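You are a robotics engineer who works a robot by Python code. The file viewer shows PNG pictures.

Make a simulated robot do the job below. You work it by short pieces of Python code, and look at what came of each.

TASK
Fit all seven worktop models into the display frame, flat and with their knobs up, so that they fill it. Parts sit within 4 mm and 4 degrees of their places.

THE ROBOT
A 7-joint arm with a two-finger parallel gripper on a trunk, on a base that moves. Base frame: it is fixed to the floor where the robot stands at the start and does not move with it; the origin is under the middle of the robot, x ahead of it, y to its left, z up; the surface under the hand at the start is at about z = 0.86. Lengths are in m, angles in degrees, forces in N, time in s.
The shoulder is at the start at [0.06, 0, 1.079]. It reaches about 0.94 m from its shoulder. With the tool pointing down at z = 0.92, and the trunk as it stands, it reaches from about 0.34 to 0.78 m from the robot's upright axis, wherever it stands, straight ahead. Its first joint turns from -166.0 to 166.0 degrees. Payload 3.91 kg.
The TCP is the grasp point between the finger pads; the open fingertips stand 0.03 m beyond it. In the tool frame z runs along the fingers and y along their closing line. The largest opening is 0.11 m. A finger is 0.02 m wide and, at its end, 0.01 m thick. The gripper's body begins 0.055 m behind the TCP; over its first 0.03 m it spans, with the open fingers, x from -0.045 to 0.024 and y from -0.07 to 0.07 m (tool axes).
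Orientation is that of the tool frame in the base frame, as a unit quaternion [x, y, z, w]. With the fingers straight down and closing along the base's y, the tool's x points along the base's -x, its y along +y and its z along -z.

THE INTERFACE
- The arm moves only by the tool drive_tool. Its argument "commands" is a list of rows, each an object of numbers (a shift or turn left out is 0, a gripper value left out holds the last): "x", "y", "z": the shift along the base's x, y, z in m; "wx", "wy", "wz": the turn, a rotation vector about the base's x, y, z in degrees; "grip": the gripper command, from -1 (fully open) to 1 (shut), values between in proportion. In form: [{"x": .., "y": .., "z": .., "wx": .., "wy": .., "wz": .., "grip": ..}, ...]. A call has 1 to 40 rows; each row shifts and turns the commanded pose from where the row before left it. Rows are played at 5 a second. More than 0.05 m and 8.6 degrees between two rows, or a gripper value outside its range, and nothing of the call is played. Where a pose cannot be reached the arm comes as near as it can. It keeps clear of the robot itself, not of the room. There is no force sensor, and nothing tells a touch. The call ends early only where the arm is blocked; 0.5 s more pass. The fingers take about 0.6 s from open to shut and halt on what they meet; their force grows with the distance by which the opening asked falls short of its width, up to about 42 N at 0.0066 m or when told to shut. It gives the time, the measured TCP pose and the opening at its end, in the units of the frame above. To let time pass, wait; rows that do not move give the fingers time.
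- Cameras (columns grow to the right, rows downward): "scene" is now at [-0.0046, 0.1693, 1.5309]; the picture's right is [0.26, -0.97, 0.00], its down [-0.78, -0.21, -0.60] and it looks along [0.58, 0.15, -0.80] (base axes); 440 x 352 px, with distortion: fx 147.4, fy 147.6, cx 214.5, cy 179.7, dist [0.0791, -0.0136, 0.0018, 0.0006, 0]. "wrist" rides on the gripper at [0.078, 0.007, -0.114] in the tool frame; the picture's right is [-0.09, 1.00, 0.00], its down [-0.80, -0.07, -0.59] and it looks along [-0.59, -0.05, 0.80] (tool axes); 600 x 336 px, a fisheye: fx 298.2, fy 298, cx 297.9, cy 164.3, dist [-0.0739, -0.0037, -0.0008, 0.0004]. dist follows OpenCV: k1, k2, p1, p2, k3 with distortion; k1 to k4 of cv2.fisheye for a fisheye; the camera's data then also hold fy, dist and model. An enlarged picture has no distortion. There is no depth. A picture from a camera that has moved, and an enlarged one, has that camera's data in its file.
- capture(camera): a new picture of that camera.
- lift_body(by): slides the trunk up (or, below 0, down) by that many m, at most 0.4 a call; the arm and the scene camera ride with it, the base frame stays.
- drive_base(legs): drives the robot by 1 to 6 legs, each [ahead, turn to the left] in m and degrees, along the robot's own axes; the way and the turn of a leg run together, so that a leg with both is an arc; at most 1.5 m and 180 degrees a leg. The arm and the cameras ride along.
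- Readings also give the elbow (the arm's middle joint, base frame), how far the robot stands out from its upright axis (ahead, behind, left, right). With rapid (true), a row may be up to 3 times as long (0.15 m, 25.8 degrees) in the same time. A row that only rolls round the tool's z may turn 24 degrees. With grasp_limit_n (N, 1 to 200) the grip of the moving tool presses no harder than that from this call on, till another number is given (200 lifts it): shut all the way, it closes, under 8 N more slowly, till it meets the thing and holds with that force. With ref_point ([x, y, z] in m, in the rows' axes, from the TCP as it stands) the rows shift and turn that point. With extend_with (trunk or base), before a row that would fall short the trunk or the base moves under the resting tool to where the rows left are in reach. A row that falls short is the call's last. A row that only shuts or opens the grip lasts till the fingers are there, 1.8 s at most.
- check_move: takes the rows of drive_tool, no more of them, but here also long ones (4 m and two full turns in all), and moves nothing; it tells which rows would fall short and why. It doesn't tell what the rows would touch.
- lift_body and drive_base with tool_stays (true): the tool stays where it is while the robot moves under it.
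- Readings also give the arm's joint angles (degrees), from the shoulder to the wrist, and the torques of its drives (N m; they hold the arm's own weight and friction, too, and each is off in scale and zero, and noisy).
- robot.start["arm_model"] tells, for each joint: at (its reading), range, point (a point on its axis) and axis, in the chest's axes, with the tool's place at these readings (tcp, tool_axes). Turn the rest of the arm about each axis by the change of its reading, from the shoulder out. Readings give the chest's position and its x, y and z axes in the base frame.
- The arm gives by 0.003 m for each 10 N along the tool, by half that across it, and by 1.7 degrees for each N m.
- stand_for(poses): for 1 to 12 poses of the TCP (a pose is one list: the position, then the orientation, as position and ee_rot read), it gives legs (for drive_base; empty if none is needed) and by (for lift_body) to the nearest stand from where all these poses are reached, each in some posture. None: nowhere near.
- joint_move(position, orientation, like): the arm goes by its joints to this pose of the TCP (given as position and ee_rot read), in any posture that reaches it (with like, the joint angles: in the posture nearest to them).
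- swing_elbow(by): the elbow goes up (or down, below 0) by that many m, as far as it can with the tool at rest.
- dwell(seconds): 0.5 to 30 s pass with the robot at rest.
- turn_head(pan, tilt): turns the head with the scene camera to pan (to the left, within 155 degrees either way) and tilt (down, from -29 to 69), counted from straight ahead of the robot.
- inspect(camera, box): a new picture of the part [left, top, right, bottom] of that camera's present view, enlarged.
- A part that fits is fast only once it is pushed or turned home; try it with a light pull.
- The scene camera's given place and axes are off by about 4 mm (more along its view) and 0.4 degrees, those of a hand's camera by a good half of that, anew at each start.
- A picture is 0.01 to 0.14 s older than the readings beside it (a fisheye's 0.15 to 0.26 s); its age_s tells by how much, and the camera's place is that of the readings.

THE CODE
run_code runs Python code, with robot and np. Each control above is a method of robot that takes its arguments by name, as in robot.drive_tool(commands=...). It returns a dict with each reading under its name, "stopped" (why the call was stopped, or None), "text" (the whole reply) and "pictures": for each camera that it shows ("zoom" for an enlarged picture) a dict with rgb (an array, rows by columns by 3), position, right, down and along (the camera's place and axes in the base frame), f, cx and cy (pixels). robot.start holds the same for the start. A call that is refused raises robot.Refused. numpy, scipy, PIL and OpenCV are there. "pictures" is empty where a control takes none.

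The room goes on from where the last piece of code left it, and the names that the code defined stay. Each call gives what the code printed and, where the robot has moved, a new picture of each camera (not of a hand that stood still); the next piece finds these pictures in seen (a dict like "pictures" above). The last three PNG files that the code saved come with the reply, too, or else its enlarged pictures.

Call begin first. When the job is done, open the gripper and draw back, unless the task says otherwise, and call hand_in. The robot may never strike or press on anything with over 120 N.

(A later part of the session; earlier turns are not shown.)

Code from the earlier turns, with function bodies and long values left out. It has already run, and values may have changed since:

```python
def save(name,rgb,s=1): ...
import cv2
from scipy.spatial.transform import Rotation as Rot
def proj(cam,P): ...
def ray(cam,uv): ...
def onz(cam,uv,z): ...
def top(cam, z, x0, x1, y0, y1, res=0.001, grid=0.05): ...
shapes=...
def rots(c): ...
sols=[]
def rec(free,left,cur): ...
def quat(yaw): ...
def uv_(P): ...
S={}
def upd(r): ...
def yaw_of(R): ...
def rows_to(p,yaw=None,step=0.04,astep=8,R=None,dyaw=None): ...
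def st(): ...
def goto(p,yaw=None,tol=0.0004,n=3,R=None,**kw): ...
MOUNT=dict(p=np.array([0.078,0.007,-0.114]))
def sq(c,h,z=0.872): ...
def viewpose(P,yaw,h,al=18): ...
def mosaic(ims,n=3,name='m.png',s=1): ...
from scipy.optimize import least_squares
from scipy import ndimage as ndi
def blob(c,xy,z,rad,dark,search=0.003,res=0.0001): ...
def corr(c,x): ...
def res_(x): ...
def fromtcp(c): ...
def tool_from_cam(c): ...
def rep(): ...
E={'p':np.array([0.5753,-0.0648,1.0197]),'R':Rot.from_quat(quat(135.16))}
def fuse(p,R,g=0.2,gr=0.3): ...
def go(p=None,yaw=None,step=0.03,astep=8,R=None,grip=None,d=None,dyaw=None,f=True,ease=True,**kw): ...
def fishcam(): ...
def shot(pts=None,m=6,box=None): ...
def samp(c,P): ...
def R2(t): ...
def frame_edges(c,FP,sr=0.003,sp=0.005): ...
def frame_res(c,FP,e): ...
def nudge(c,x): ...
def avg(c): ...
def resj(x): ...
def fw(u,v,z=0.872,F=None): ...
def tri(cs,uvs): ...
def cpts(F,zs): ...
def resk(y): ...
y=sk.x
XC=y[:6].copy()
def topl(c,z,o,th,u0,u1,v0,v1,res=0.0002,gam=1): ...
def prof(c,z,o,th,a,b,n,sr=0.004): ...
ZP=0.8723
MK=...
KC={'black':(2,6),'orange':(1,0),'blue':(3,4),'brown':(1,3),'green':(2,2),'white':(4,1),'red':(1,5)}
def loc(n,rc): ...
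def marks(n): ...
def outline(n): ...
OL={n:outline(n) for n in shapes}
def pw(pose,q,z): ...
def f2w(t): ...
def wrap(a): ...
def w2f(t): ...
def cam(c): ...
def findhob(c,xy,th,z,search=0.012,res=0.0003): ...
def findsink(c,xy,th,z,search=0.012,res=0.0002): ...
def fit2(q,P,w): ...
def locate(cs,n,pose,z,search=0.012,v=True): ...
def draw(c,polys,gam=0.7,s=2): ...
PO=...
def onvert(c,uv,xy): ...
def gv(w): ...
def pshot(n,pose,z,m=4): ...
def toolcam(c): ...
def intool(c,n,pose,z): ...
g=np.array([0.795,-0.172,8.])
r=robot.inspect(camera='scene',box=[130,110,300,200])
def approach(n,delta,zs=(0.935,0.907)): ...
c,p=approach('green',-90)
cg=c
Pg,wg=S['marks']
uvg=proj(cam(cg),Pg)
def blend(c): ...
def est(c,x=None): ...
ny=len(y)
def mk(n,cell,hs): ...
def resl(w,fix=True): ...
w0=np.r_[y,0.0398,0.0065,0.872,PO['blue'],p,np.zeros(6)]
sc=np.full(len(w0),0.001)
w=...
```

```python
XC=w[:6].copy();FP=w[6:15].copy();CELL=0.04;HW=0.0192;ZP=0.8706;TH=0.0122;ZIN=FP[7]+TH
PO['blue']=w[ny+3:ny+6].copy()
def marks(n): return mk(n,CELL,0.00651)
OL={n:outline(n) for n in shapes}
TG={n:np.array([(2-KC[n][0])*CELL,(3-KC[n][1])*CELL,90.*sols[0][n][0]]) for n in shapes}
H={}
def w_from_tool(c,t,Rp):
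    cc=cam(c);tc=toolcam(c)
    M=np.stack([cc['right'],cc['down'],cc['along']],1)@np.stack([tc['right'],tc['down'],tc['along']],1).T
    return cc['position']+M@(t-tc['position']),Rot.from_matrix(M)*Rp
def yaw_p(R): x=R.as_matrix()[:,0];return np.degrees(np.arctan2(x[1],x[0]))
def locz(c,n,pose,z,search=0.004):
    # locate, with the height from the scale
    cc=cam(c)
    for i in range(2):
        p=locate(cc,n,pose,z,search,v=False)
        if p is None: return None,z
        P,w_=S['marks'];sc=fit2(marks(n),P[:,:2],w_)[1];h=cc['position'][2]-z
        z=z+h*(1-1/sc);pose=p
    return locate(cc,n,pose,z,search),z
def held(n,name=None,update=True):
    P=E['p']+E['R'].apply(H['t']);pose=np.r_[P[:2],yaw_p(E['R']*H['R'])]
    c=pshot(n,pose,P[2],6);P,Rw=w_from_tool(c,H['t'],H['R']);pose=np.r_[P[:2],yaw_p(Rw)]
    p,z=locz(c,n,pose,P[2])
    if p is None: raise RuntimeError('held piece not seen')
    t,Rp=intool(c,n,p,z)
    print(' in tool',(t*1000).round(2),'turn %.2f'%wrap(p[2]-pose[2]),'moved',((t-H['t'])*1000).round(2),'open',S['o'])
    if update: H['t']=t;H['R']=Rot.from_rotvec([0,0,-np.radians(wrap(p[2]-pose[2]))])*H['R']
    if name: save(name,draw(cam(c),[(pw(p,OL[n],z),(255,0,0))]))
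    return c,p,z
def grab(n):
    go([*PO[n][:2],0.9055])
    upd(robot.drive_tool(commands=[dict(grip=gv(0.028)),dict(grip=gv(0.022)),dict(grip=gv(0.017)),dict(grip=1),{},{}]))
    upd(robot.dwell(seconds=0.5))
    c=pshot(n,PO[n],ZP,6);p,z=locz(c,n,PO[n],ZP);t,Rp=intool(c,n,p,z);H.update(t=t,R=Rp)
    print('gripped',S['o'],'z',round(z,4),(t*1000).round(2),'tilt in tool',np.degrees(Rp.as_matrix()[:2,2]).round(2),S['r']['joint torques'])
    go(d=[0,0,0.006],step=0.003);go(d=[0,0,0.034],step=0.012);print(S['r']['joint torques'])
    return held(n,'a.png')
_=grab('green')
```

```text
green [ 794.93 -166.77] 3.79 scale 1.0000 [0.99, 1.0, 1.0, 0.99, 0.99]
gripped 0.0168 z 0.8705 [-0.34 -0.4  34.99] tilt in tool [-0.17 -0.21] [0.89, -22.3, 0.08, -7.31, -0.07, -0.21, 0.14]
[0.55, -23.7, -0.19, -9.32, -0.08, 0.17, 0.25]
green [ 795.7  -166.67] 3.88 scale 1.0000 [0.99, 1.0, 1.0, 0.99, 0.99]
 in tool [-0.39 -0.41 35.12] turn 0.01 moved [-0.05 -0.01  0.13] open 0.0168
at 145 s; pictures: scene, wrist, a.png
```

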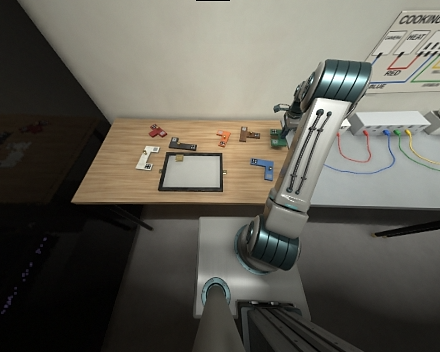

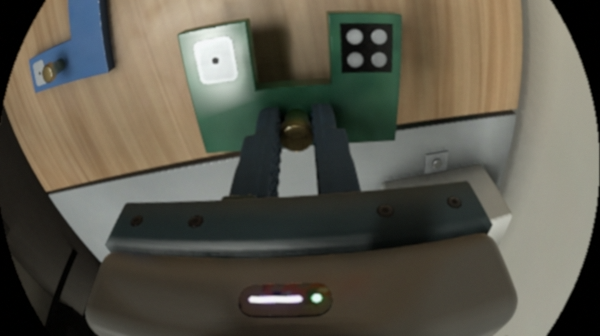

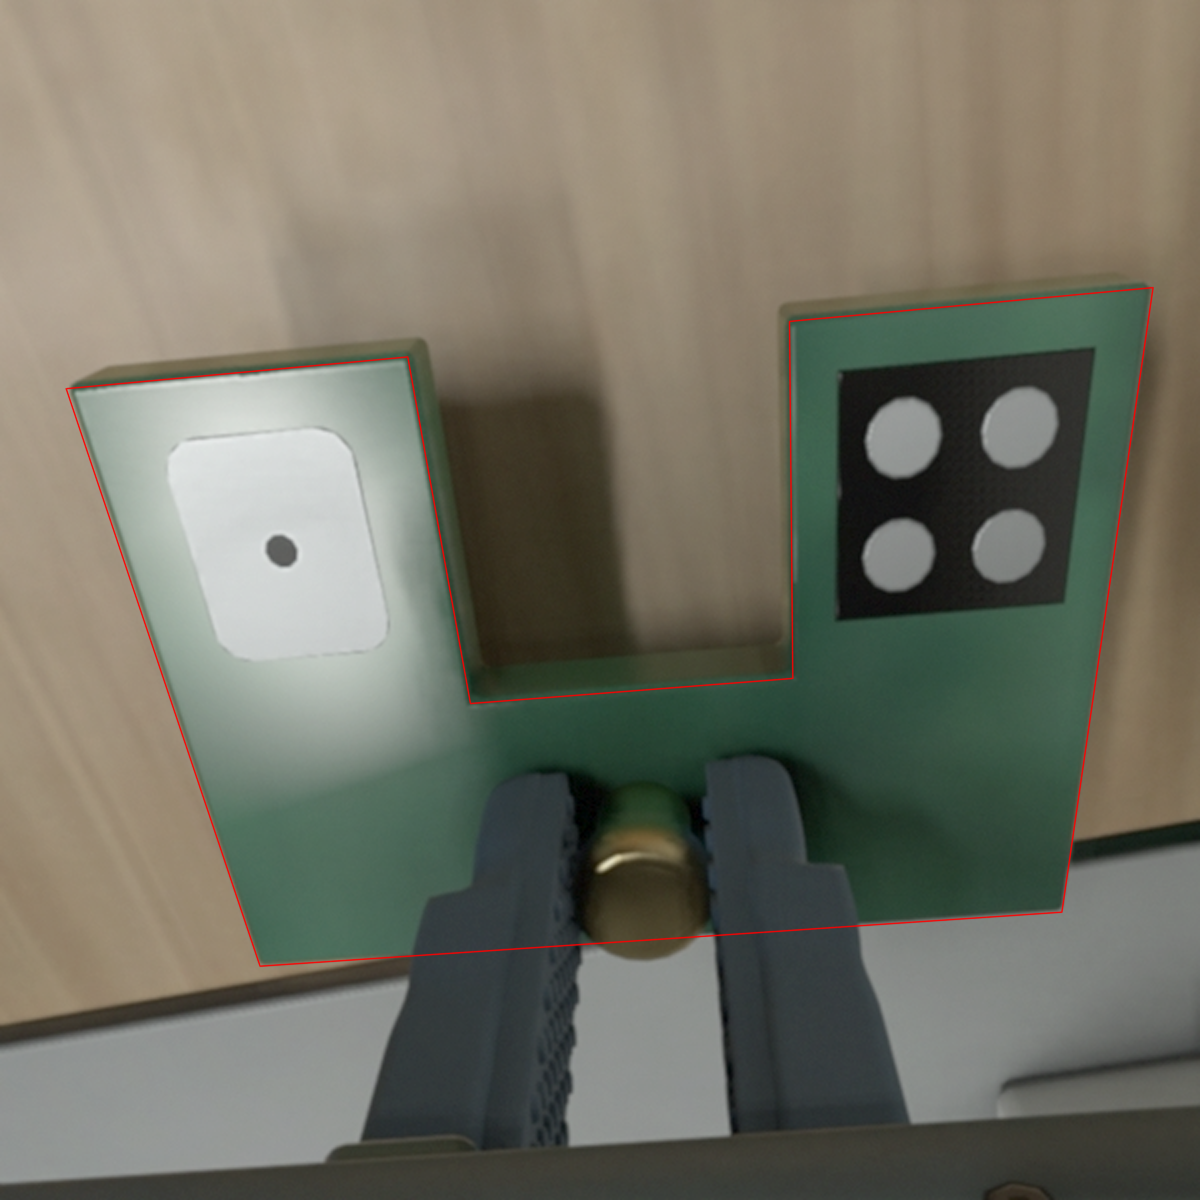

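```python
PL={}   # placed pieces, frame coords
GM=np.zeros((336,600),np.uint8)
cv2.fillPoly(GM,[np.array([[75,336],[80,270],[100,235],[110,197],[195,190],[232,105],[362,95],[400,178],[478,174],[500,225],[528,280],[528,336]])],1)
def occl(c,P,solids):
    # P: n x 3 points; solids: (pose, name, ztop)
    bad=np.zeros(len(P),bool);d=P-c['position']
    for pose,n,zt in solids:
        for z in(zt,zt-TH/2,zt-TH):
            if z<P[:,2].min()-0.003: continue
            Q=c['position']+d*((z-c['position'][2])/d[:,2])[:,None];q=(Q[:,:2]-pose[:2])@R2(pose[2])
            poly=(OL[n]*1000).astype(np.float32)
            bad|=np.array([cv2.pointPolygonTest(poly,(float(a*1000),float(b*1000)),True)>-3.5 for a,b in q])
    uv=proj(fishcam(),P);ii=np.clip(uv.round().astype(int),0,[599,335])
    return bad|(GM[ii[:,1],ii[:,0]]>0)
def frame_fix(solids=(),v=True):
    ts=np.linspace(-1,1,40);pts=np.array([fw(a*0.108,t*0.148,FP[6]) for a in(-1,1) for t in ts]+[fw(t*0.108,a*0.148,FP[6]) for a in(-1,1) for t in ts])
    uv=proj(fishcam(),pts);ok=(uv[:,1]>2)&(uv[:,1]<260)&(np.hypot(uv[:,0]-298,uv[:,1]-164)<275);ii=np.clip(uv.round().astype(int),0,[599,335]);ok&=GM[ii[:,1],ii[:,0]]==0
    cs=[]
    for y0,y1 in((0,125),(105,250)):
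        for x0,x1 in((20,175),(155,310),(290,445),(425,580)):
            if (ok&(uv[:,0]>x0+10)&(uv[:,0]<x1-10)&(uv[:,1]>y0)&(uv[:,1]<y1-15)).sum()>=3: cs.append(shot(box=[x0,y0,x1,y1]))
    for c in cs: c['Ep']=E['p'].copy()
    cs=[cam(c) for c in cs];solids=list(solids)+[(f2w(t),n,ZIN) for n,t in PL.items()]
    x=np.zeros(4)
    def Fx(x): F=FP.copy();F[:3]+=x[:3];F[6:]+=x[3];return F
    for it in range(2):
        EG=[]
        for c in cs:
            e=frame_edges(c,Fx(x),sr=0.003 if it==0 else 0.0012,sp=0.003)
            if len(e):
                P=onz(c,e[:,4:6],Fx(x)[e[:,3].astype(int)]);d=(P-c['position']);dl=d[:,:2]@R2(FP[2]);ang=np.abs(dl[np.arange(len(e)),e[:,0].astype(int)]/d[:,2])
                uvf=proj(fishcam(),P)
                keep=((e[:,3]==6)|((e[:,3]==7)&(ang>0.35)))&~occl(c,P,solids)&(np.hypot(uvf[:,0]-298,uvf[:,1]-164)<285)&(ang<1.3);e=e[keep]
            EG.append(e)
        def rf(x):
            r=np.concatenate([frame_res(c,Fx(x),e) for c,e in zip(cs,EG)])
            return np.r_[np.sign(r)*np.sqrt(np.log1p((r/0.25)**2))*0.35,x[:2]/0.001,x[2]/0.15,x[3]/0.0004]
        s=least_squares(rf,x,x_scale=[0.001,0.001,0.1,0.001]);x=s.x
    e=np.concatenate(EG);r=np.concatenate([frame_res(c,Fx(x),e_) for c,e_ in zip(cs,EG)])
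    if v:
        print(' frame seen off by',(x[:2]*1000).round(2),'%.2f deg'%x[2],'z %.2f'%(x[3]*1000),'sd',(np.sqrt(np.diag(np.linalg.inv(s.jac.T@s.jac)))*[1000,1000,1,1000]).round(2))
        print('  ',[('uv'[a]+'+-'[g<0]+'io'[o],int(m.sum()),round(float(np.median(r[m])),2)) for a in(0,1) for g in(-1,1) for o in(0,1) if (m:=(e[:,0]==a)&(e[:,1]==g)&(e[:,2]==o)).any()])
    S['tiles']=cs;S['EG']=EG
    return Fx(x)
def infr(p,F): return np.r_[(p[:2]-F[:2])@R2(F[2]),p[2]-F[2]]
def tool_for(pose,ztop):
    R=Rot.from_euler('z',pose[2],degrees=True)*H['R'].inv()
    return np.r_[pose[:2],ztop]-R.apply(H['t']),R
def carry(n,via=None):
    go([*E['p'][:2],0.975],step=0.015)
    p,R=tool_for(f2w(TG[n]),0.94)
    if via is not None: go((E['p']+p)/2,via,step=0.025,astep=6)
    go(p,R=R,step=0.025,astep=6);held(n)
    p,R=tool_for(f2w(TG[n]),FP[6]+0.004+TH);go(p,R=R,step=0.012);st()
def comp(cs,F,z,polys,res=0.0003,c0=(0,0),hu=0.125,hv=0.165):
    im=None
    for c in cs:
        t=topl(c,z,F[:2],F[2],c0[0]-hu,c0[0]+hu,c0[1]-hv,c0[1]+hv,res,0.7)
        im=t if im is None else np.where((ndi.minimum_filter(t.max(2),5)>0)[...,None],t,im)
    im=np.ascontiguousarray(im)
    for q,col in polys: cv2.polylines(im,[(np.stack([(c0[1]+hv-q[:,1])/res,(c0[0]+hu-q[:,0])/res],1)*16).astype(np.int32)],True,col,1,cv2.LINE_AA,4)
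    return im
def rect(a,b): return np.array([[a,b],[a,-b],[-a,-b],[-a,b]])
def measure(n,pic=True):
    c,p,z=held(n)
    F=frame_fix([(p,n,z)]);c['Ep']=E['p'].copy();P,Rw=w_from_tool(c,H['t'],H['R']);p=np.r_[P[:2],yaw_p(Rw)]
    q=infr(p,F);err=q-TG[n];err[2]=wrap(err[2])
    zrel=P[2]-F[7]-TH
    print(' ERR u,v mm',(err[:2]*1000).round(2),'deg %.2f'%err[2],'| above floor %.1f mm'%(zrel*1000),'tilt',np.degrees(Rw.as_matrix()[:2,2]).round(2),'tq',S['r']['joint torques'][1:6:2])
    if pic: save('b.png',comp(S['tiles'],F,F[6],[(rect(F[3],F[4]),(0,255,255)),(rect(F[3]+F[5],F[4]+F[5]),(0,255,255))]+[(pw(t,OL[m],0)[:,:2],(255,255,0)) for m,t in PL.items()]))
    return err,zrel,Rw,F
carry('green');err,zrel,Rw,F=measure('green')
```

```text
green [498.59 314.91] 10.33 scale 1.0000 [0.99, 0.99, 0.99, 0.97, 0.95]
 in tool [-0.47 -0.41 35.08] turn -0.04 moved [-0.09  0.   -0.04] open 0.0168
t 153.9 p [0.4979, 0.3151, 0.9301] yaw -79.61 tilt [-0.19  0.31] open 0.0168 q [-36.5, 31.3, 4.8, 110.2, -3.8, 38.5, 134.2] base [0.1423, -0.0728, 11.1] chest [0.1411, -0.0703, 1.0794]
green [497.72 314.54] 10.24 scale 1.0000 [0.99, 0.99, 0.99, 0.98, 0.96]
 in tool [-0.48 -0.4  35.07] turn 0.02 moved [-0.01  0.01 -0.01] open 0.0168
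 frame seen off by [-0.38  1.07] 0.03 deg z 0.19 sd [0.07 0.1  0.05 0.08]
   [('u-o', 78, -0.0), ('u+i', 42, -0.1), ('u+o', 79, 0.0), ('v+o', 52, -0.0)]
 ERR u,v mm [-0.21 -1.02] deg -0.41 | above floor 14.6 mm tilt [ 0.01 -0.42] tq [-19.12, -7.73, 0.12]
at 154 s; pictures: scene, wrist, b.png
```

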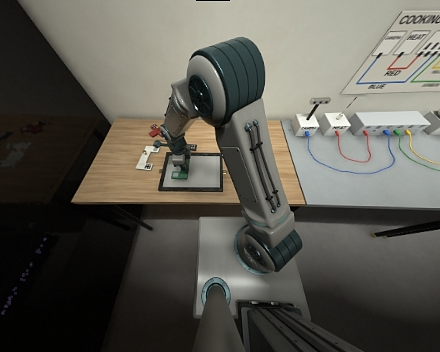

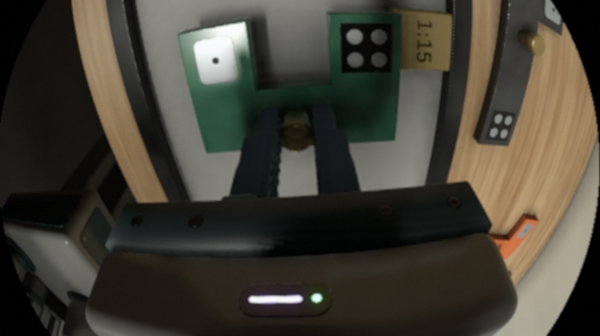

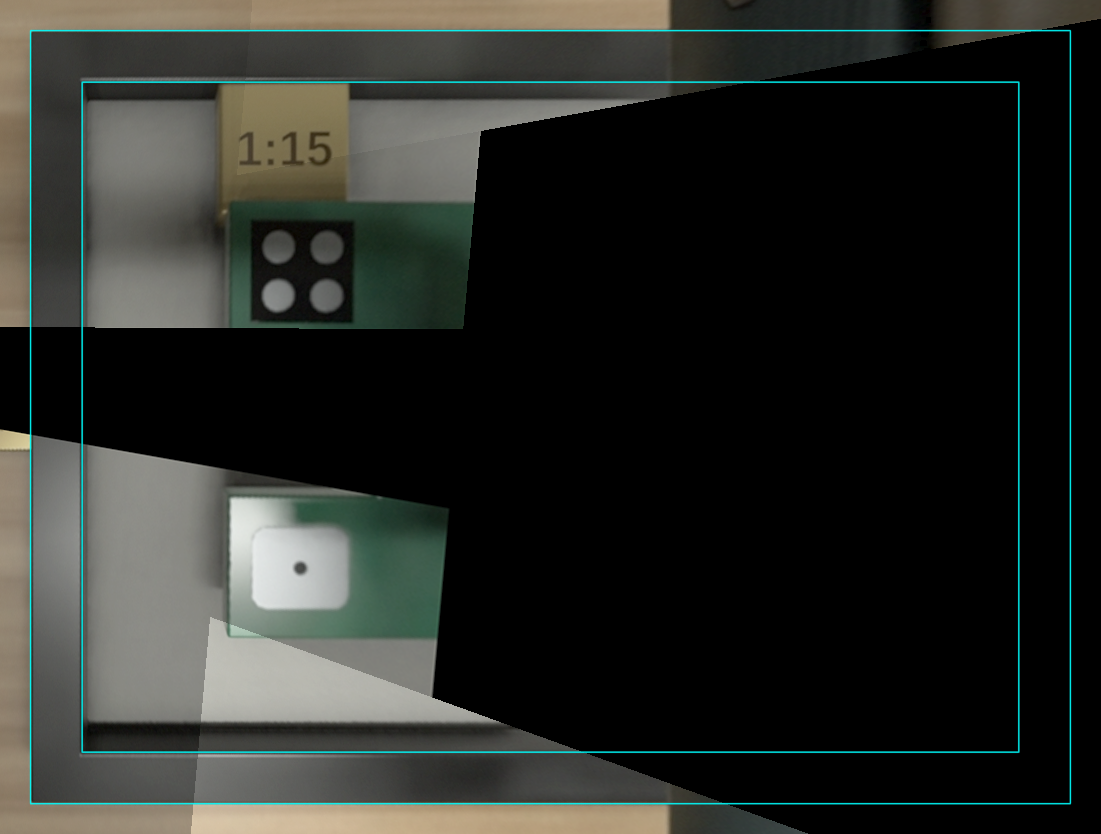

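```python
def correct(err,Rw,dz=0,level=True,gain=1.0):
    d=np.r_[-R2(FP[2])@err[:2]*gain,0]
    nz=Rw.as_matrix()[:,2];wv=np.cross(nz,[0,0,1.])*(0.8 if level else 0)+np.array([0,0,-np.radians(err[2])*gain])
    Q=Rot.from_rotvec(wv);lev=E['R'].apply(H['t'])
    go(E['p']+d+lev-Q.apply(lev)+[0,0,dz],R=Q*E['R'],step=0.003,ease=False)
correct(err,Rw);err,zrel,Rw,F=measure('green',False)
```

```text
green [497.69 315.1 ] 10.80 scale 1.0000 [0.99, 0.99, 0.99, 0.98, 0.96]
 in tool [-0.49 -0.41 35.5 ] turn -0.05 moved [-0.01 -0.    0.43] open 0.0168
 frame seen off by [-0.06  0.49] 0.14 deg z -0.09 sd [0.08 0.11 0.05 0.08]
   [('u-o', 78, -0.0), ('u+i', 39, -0.1), ('u+o', 79, 0.0), ('v+o', 47, -0.0)]
 ERR u,v mm [-0.27  0.17] deg 0.04 | above floor 14.0 mm tilt [-0.25  0.11] tq [-18.8, -7.56, 0.15]
at 155 s; pictures: scene, wrist, 217_zoom.png, 218_zoom.png, 219_zoom.png
```

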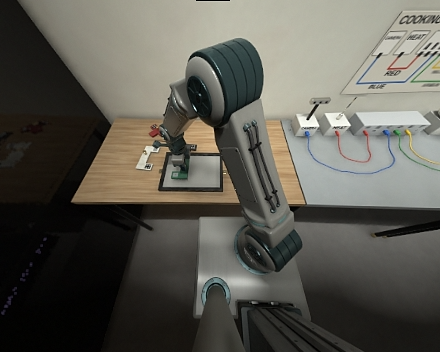

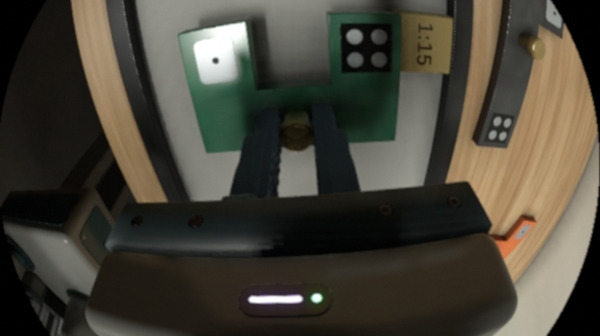

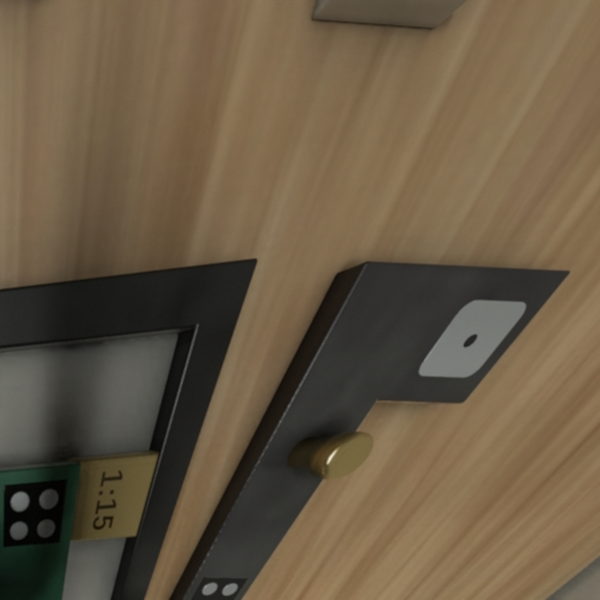

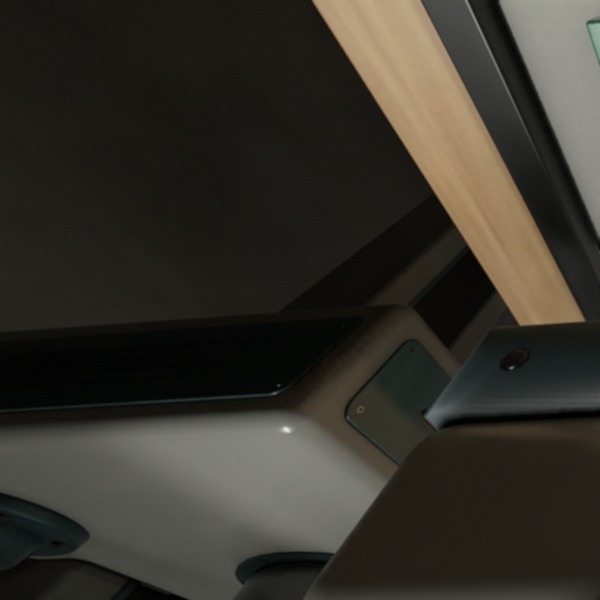

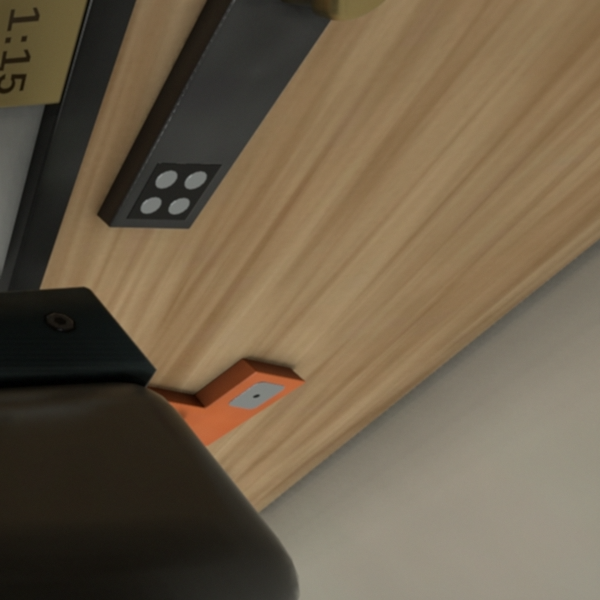

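```python
correct(err,Rw,dz=-(zrel-0.0015),level=False,gain=0.7);err,zrel,Rw,F=measure('green')
```

```text
green [498.19 315.02] 10.71 scale 1.0000 [0.99, 0.99, 0.99, 0.98, 0.96]
 in tool [-0.5  -0.4  35.59] turn 0.02 moved [-0.02  0.    0.09] open 0.0168
 frame seen off by [0.04 0.7 ] 0.03 deg z -0.62 sd [0.08 0.1  0.06 0.08]
   [('u-o', 72, -0.09), ('u+i', 38, -0.15), ('u+o', 74, 0.1), ('v+o', 52, 0.01)]
 ERR u,v mm [-0.   -0.19] deg 0.06 | above floor 2.2 mm tilt [-0.2   0.22] tq [-18.92, -7.41, 0.16]
at 157 s; pictures: scene, wrist, b.png
```

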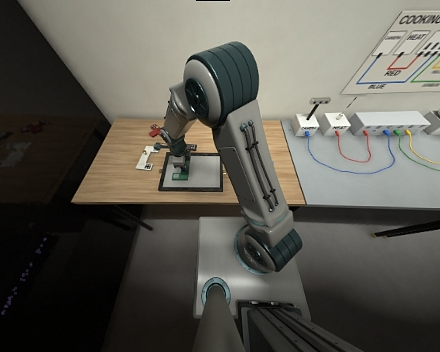

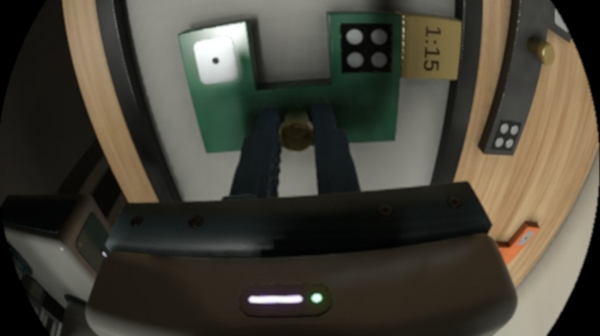

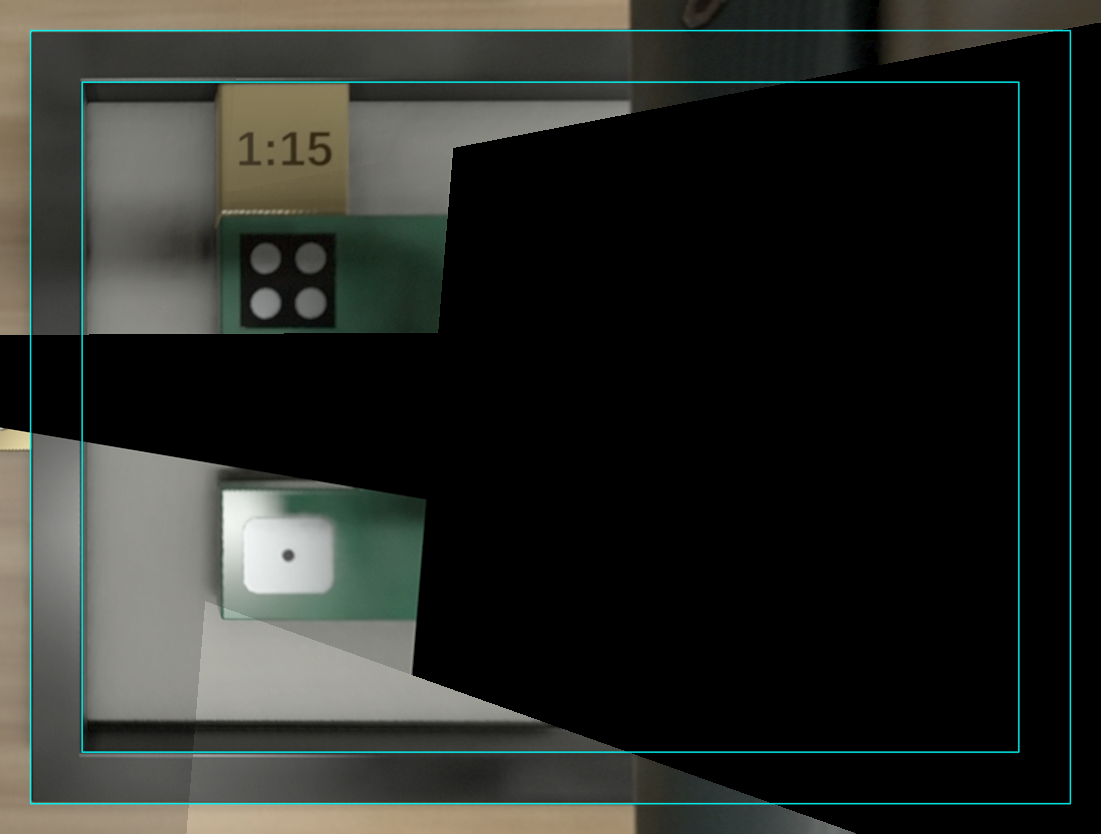

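```python
def tq(k=3): return np.mean([robot.dwell(seconds=0.5)['joint torques'] for _ in range(k)],0)
t0=tq();print(t0.round(2))
for i in range(4):
    go(d=[0,0,-0.001],f=False);t=tq();print(i,(t-t0).round(2),S['p'],E['p'].round(4))
    if t[1]-t0[1]>0.9: break
err,zrel,Rw,F=measure('green')
```

```text
[  0.84 -18.86   0.66  -7.4   -0.08   0.12   0.18]
0 [ 0.02 -0.11 -0.09 -0.18  0.02  0.03  0.04] [0.4984 0.3166 0.9156] [0.4984 0.3159 0.9163]
1 [-0.13 -0.15 -0.03  0.05  0.01  0.01  0.02] [0.4978 0.3153 0.9141] [0.4984 0.3159 0.9153]
2 [ 0.12  0.03 -0.07  0.06 -0.03 -0.01  0.01] [0.4986 0.3162 0.9146] [0.4984 0.3159 0.9143]
3 [-0.01  1.25 -0.11  0.37 -0.02 -0.03 -0.03] [0.4983 0.3159 0.9145] [0.4984 0.3159 0.9133]
green [498.32 315.44] 10.79 scale 1.0000 [0.99, 0.99, 0.99, 0.98, 0.97]
 in tool [-0.33 -0.44 34.98] turn 0.07 moved [ 0.18 -0.04 -0.61] open 0.0168
 frame seen off by [-0.03  0.58] 0.03 deg z 0.05 sd [0.09 0.1  0.06 0.08]
   [('u-o', 71, 0.0), ('u+i', 36, -0.14), ('u+o', 72, 0.01), ('v+o', 51, 0.01)]
 ERR u,v mm [0.29 0.3 ] deg 0.14 | above floor -1.4 mm tilt [-0.14  0.09] tq [-17.26, -7.23, 0.06]
at 168 s; pictures: scene, wrist, b.png
```

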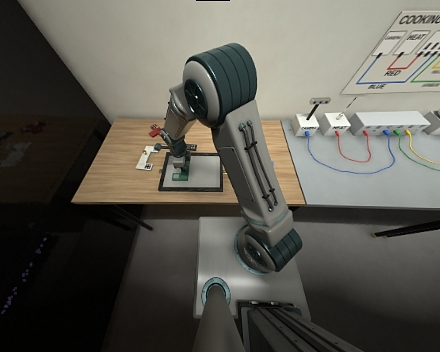

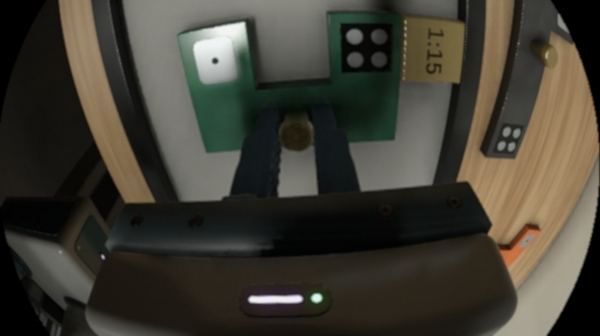

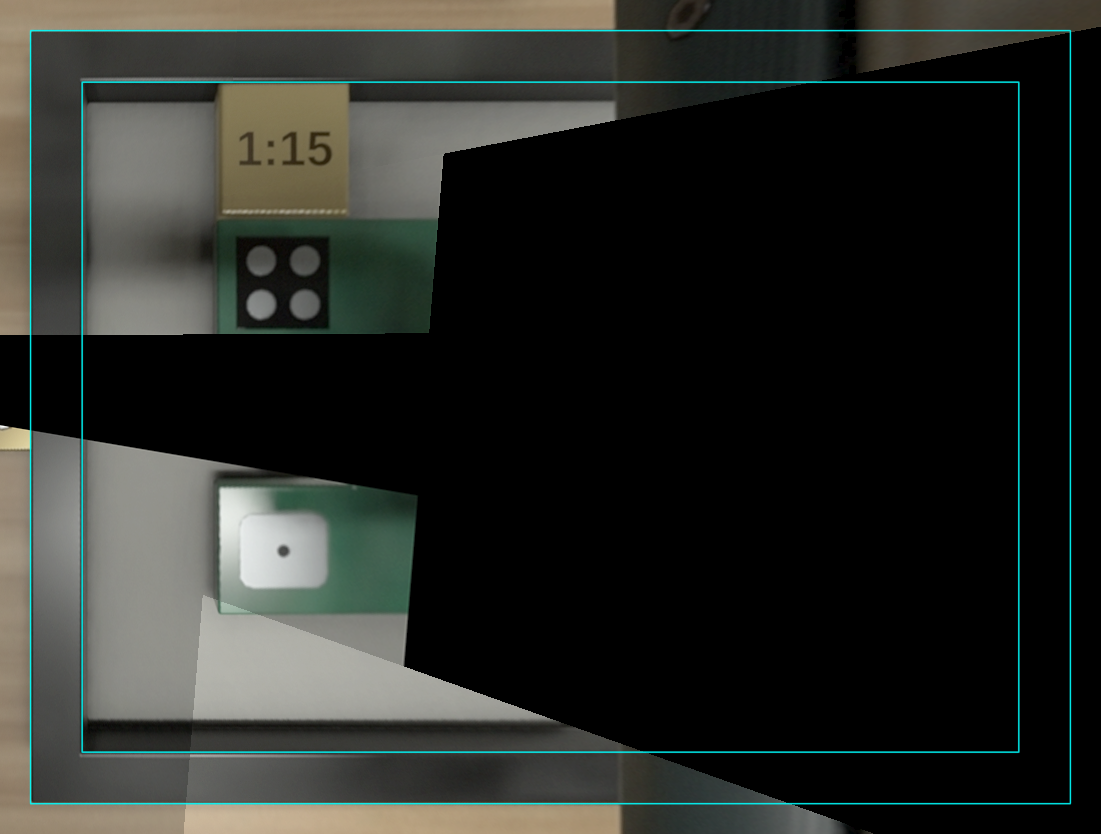

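```python
ZIN=0.8789;DZF=ZIN-TH-FP[7]
def release(n):
    upd(robot.drive_tool(commands=[dict(grip=gv(0.016)),{},dict(grip=gv(0.020)),{},dict(grip=gv(0.026)),dict(grip=gv(0.034)),{},{}]))
    go(d=[0,0,0.035],step=0.008)
    return check(n)
def check(n,pic=True):
    g=f2w(TG[n]);c=pshot(n,g,ZIN,6);F=frame_fix([(g,n,ZIN)] if n not in PL else []);c['Ep']=E['p'].copy()
    p=locate(cam(c),n,g,ZIN+F[6]-FP[6],0.005)
    if p is None: return
    q=infr(p,F);err=q-TG[n];err[2]=wrap(err[2]);PL[n]=TG[n]+err
    print(' PLACED',n,(err[:2]*1000).round(2),'%.2f deg'%err[2],'open',S['o'])
    if pic: save('b.png',comp(S['tiles']+[cam(c)],F,F[6]+0.0005,[(rect(F[3]+F[5],F[4]+F[5]),(0,255,255))]+[(pw(t,OL[m],0)[:,:2],(255,255,0)) for m,t in PL.items()]))
release('green')
```

```text
frame seen off by [0.61 0.79] 0.10 deg z 0.30 sd [0.06 0.11 0.05 0.08]
   [('u-o', 101, -0.0), ('u+i', 56, -0.09), ('u+o', 103, 0.11), ('v+o', 39, 0.01)]
green [498.77 315.63] 10.83 scale 0.9995 [0.99, 0.99, 0.99, 0.99, 0.99]
 PLACED green [0.14 0.31] 0.11 deg open 0.0333
at 173 s; pictures: scene, wrist, b.png
```

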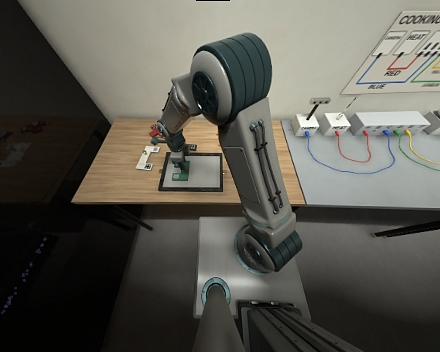

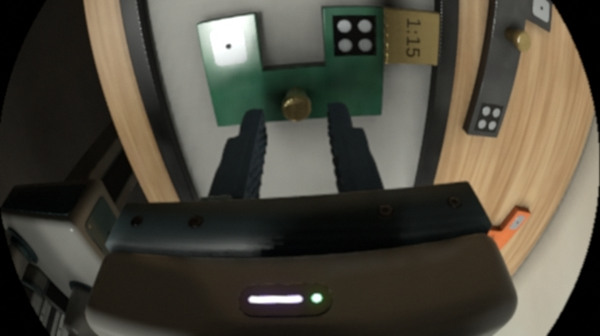

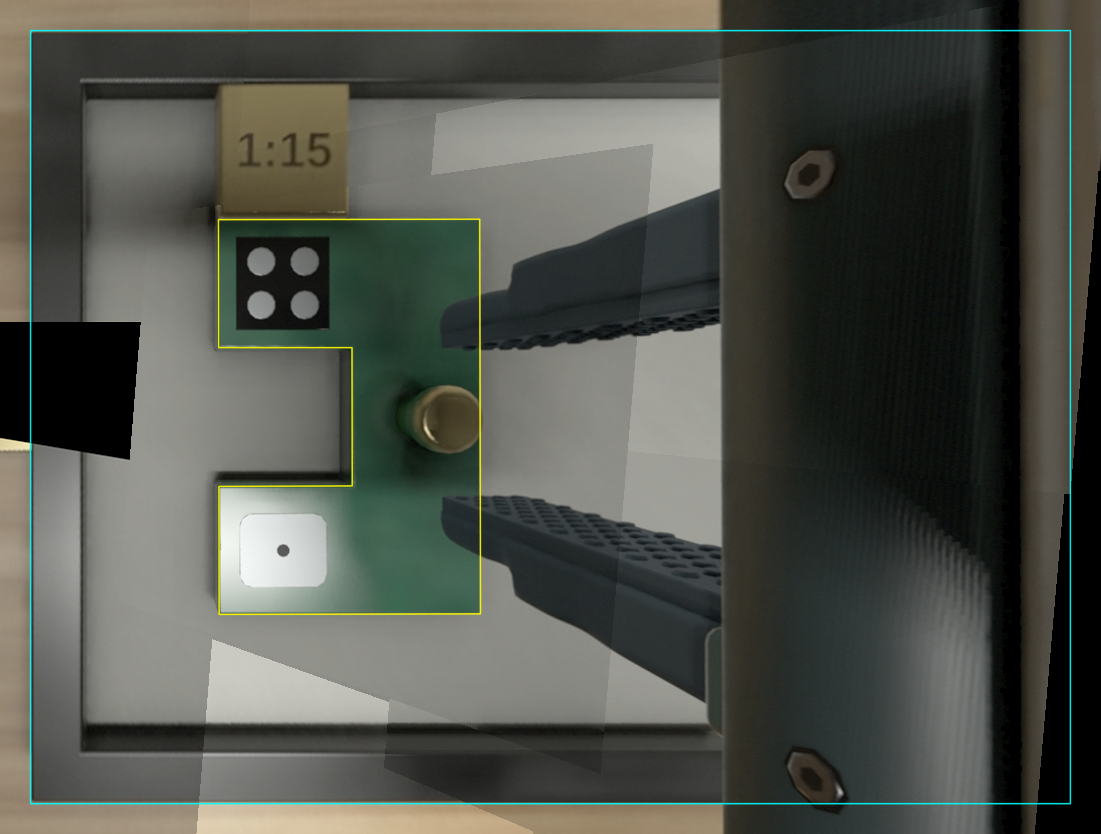

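```python
def hover(n,delta,via=None):
    go([*E['p'][:2],max(E['p'][2],0.985)],step=0.02)
    psi=PO[n][2]+delta;tgt=np.r_[PO[n][:2],0.985]
    if via is not None: go((E['p']+tgt)/2,via)
    go(tgt,psi,grip=gv(0.036))
    c=pshot(n,PO[n],ZP,14);p=locate(cam(c),n,PO[n],ZP,0.016)
    save('a.png',draw(cam(c),[(pw(PO[n] if p is None else p,OL[n],ZP),(255,0,0))],s=1))
    if p is None: raise RuntimeError('not found')
    PO[n]=p;st()
hover('brown',120,via=20)
c,p=approach('brown',120);st()
save('b.png',draw(cam(c),[(pw(p,OL['brown'],ZP),(255,0,0))]))
```

```text
brown [832.25   3.  ] 1.10 scale 0.9998 [1.0, 0.99, 0.99, 0.99, 0.99]
t 181.9 p [0.8307, -0.0052, 0.9851] yaw 120.00 tilt [0.27 0.24] open 0.0355 q [29.3, 53.8, 44.6, 70.1, -37.1, 69.9, -93.6] base [0.1423, -0.0728, 11.1] chest [0.1425, -0.0718, 1.0783]
brown [831.41   3.09] 1.16 scale 1.0038 [0.99, 0.98, 0.98, 0.98, 0.99]
knob foot in tool [-0.1  0.6 64.2] est [832.1   3.2 934.9]
brown [831.8    3.49] 1.28 scale 1.0078 [0.99, 0.89, 0.94, 0.99, 0.99]
knob foot in tool [-0.5 -0.  36.6] est [831.8   2.9 907.1]
t 185.2 p [0.833, 0.0035, 0.9071] yaw 121.18 tilt [ 0. -0.] open 0.0355 q [27.4, 59.6, 41.4, 71.9, -39.8, 62.7, -92.5] base [0.1423, -0.0728, 11.1] chest [0.1424, -0.0718, 1.0783]
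at 185 s; pictures: scene, wrist, a.png, b.png
```

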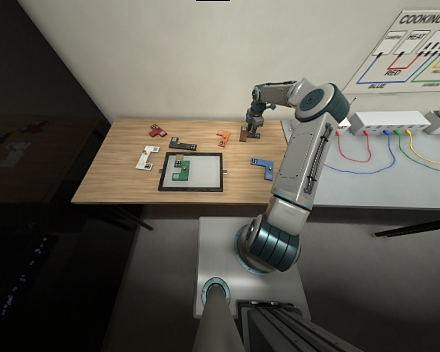

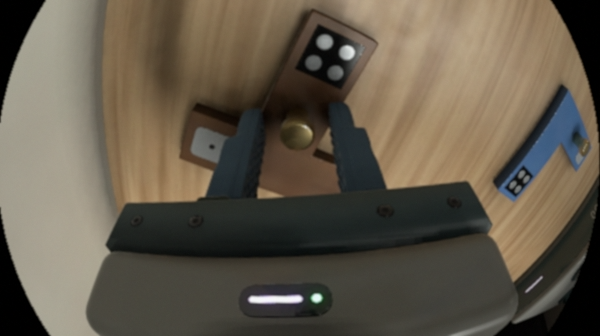

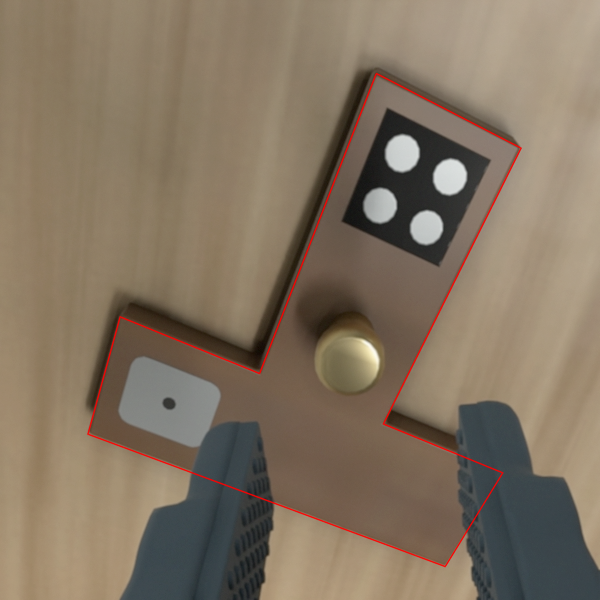

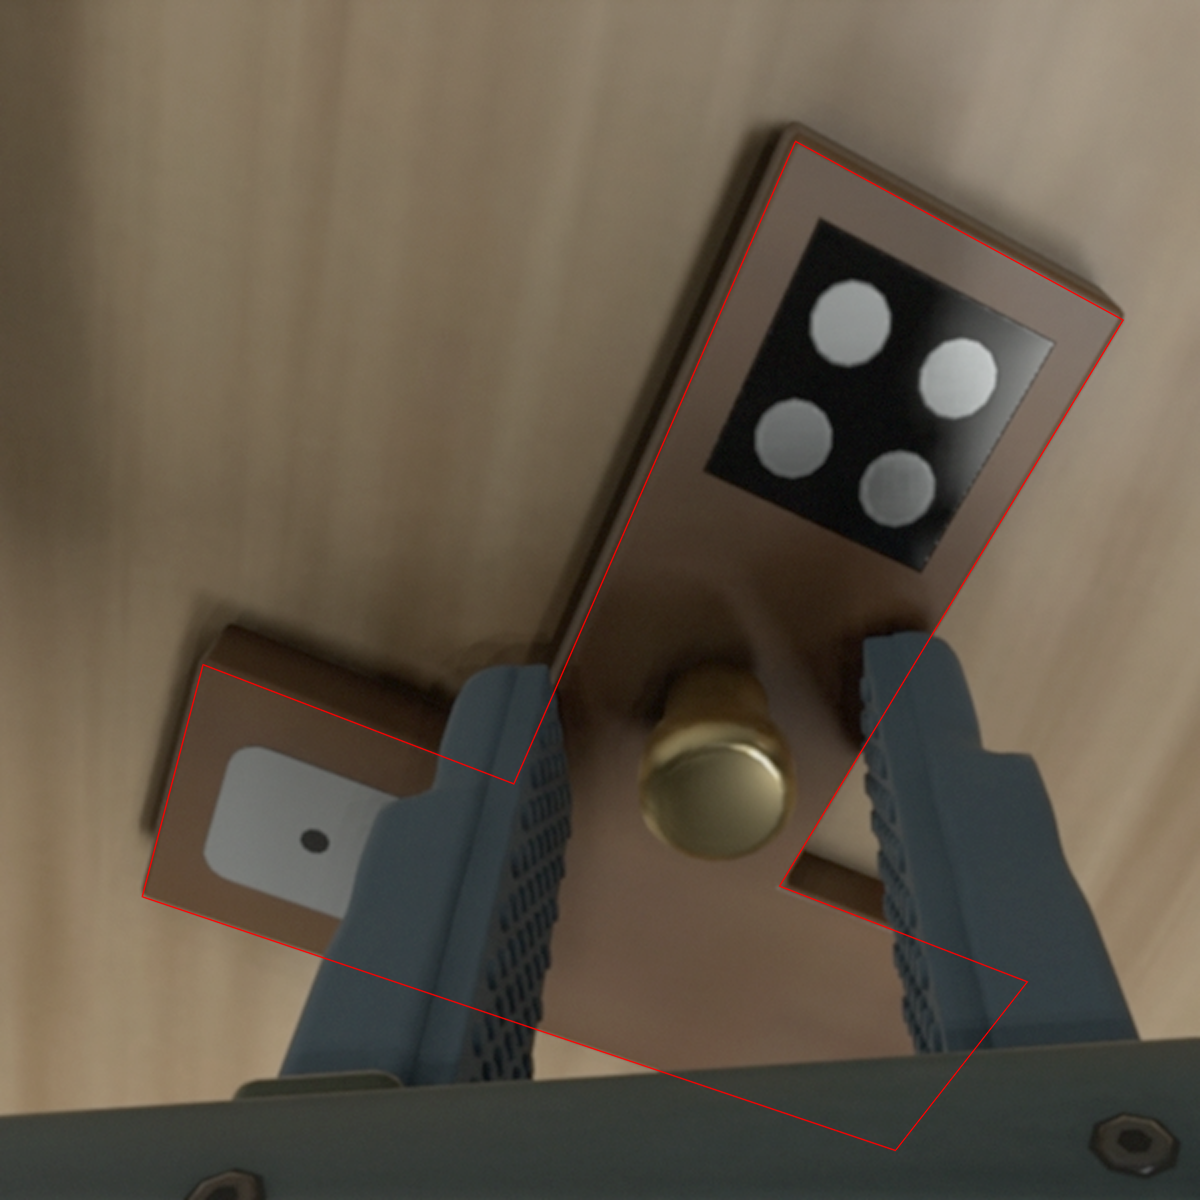

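```python
def neighbours(F,skip=None):
    out=[]
    for m,t in PL.items():
        if m==skip: continue
        g=np.r_[fw(t[0],t[1],0,F)[:2],t[2]+F[2]];z=ZIN+F[6]-FP[6];P=pw(g,marks(m),z)
        for nm,js in(('sink',[0]),('hob',[1,2,3,4])):
            uv=proj(fishcam(),P[js].mean(0))
            if not(40<uv[0]<560 and -25<uv[1]<215) or GM[int(np.clip(uv[1],0,335)),int(uv[0])]: continue
            c=cam(shot(box=[max(0,uv[0]-50),max(0,uv[1]-50),min(600,uv[0]+50),max(40,uv[1]+50)]));d=[]
            for j in js:
                b,s_=blob(c,P[j],z,0.0019 if j==0 else 0.0042,j==0,search=0.002)
                if b is not None and s_>0.9: d.append((b-P[j])[:2]@R2(F[2]))
            if d: out.append((m,nm,(np.mean(d,0)*1000).round(2).tolist()))
    print('   neighbours vs stored',out);return out
_m0=measure
def measure(n,pic=True):
    err,zrel,Rw,F=_m0(n,pic);S['nb']=neighbours(F,n);return err,zrel-DZF,Rw,F
grab('brown');carry('brown');err,zrel,Rw,F=measure('brown')
```

```text
brown [832.7    2.72] 1.46 scale 1.0000 [0.99, 0.89, 0.95, 0.99, 0.99]
gripped 0.0163 z 0.8711 [ 0.84 -0.4  34.17] tilt in tool [-0.02  0.06] [0.84, -23.24, 5.08, -6.89, -0.1, 0.13, 0.18]
[0.74, -23.39, 5.63, -7.24, -0.07, 0.17, 0.22]
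brown [832.83   3.2 ] 1.35 scale 1.0000 [0.99, 0.91, 0.95, 0.99, 0.99]
 in tool [ 0.83 -0.39 34.15] turn 0.00 moved [-0.01  0.01 -0.03] open 0.0163
brown [544.61 282.81] -79.26 scale 1.0000 [0.99, 0.99, 0.99, 0.99, 0.99]
 in tool [ 0.82 -0.41 34.29] turn 0.02 moved [-0.   -0.02  0.15] open 0.0163
t 199.7 p [0.5437, 0.2839, 0.927] yaw 40.35 tilt [-0.04  0.11] open 0.0163 q [-11.3, 35.5, 29.1, 108.7, -24.9, 42.0, 25.4] base [0.1423, -0.0728, 11.1] chest [0.1413, -0.07, 1.0793]
brown [543.67 283.02] -79.21 scale 1.0000 [0.99, 0.99, 0.99, 0.99, 0.99]
 in tool [ 0.83 -0.41 34.33] turn -0.00 moved [ 0.   -0.    0.04] open 0.0163
 frame seen off by [0.43 0.15] 0.10 deg z -0.36 sd [0.08 0.07 0.04 0.07]
   [('u-o', 48, 0.0), ('u+i', 37, -0.12), ('u+o', 41, 0.28), ('v-i', 37, -0.29), ('v-o', 48, 0.02), ('v+i', 72, -0.41), ('v+o', 55, 0.29)]
 ERR u,v mm [-1.5   0.52] deg 0.07 | above floor 13.7 mm tilt [-0.06 -0.19] tq [-17.89, -7.12, 0.22]
   neighbours vs stored [('green', 'sink', [0.29, 0.18]), ('green', 'hob', [0.63, 0.46])]
at 200 s; pictures: scene, wrist, a.png, b.png
```

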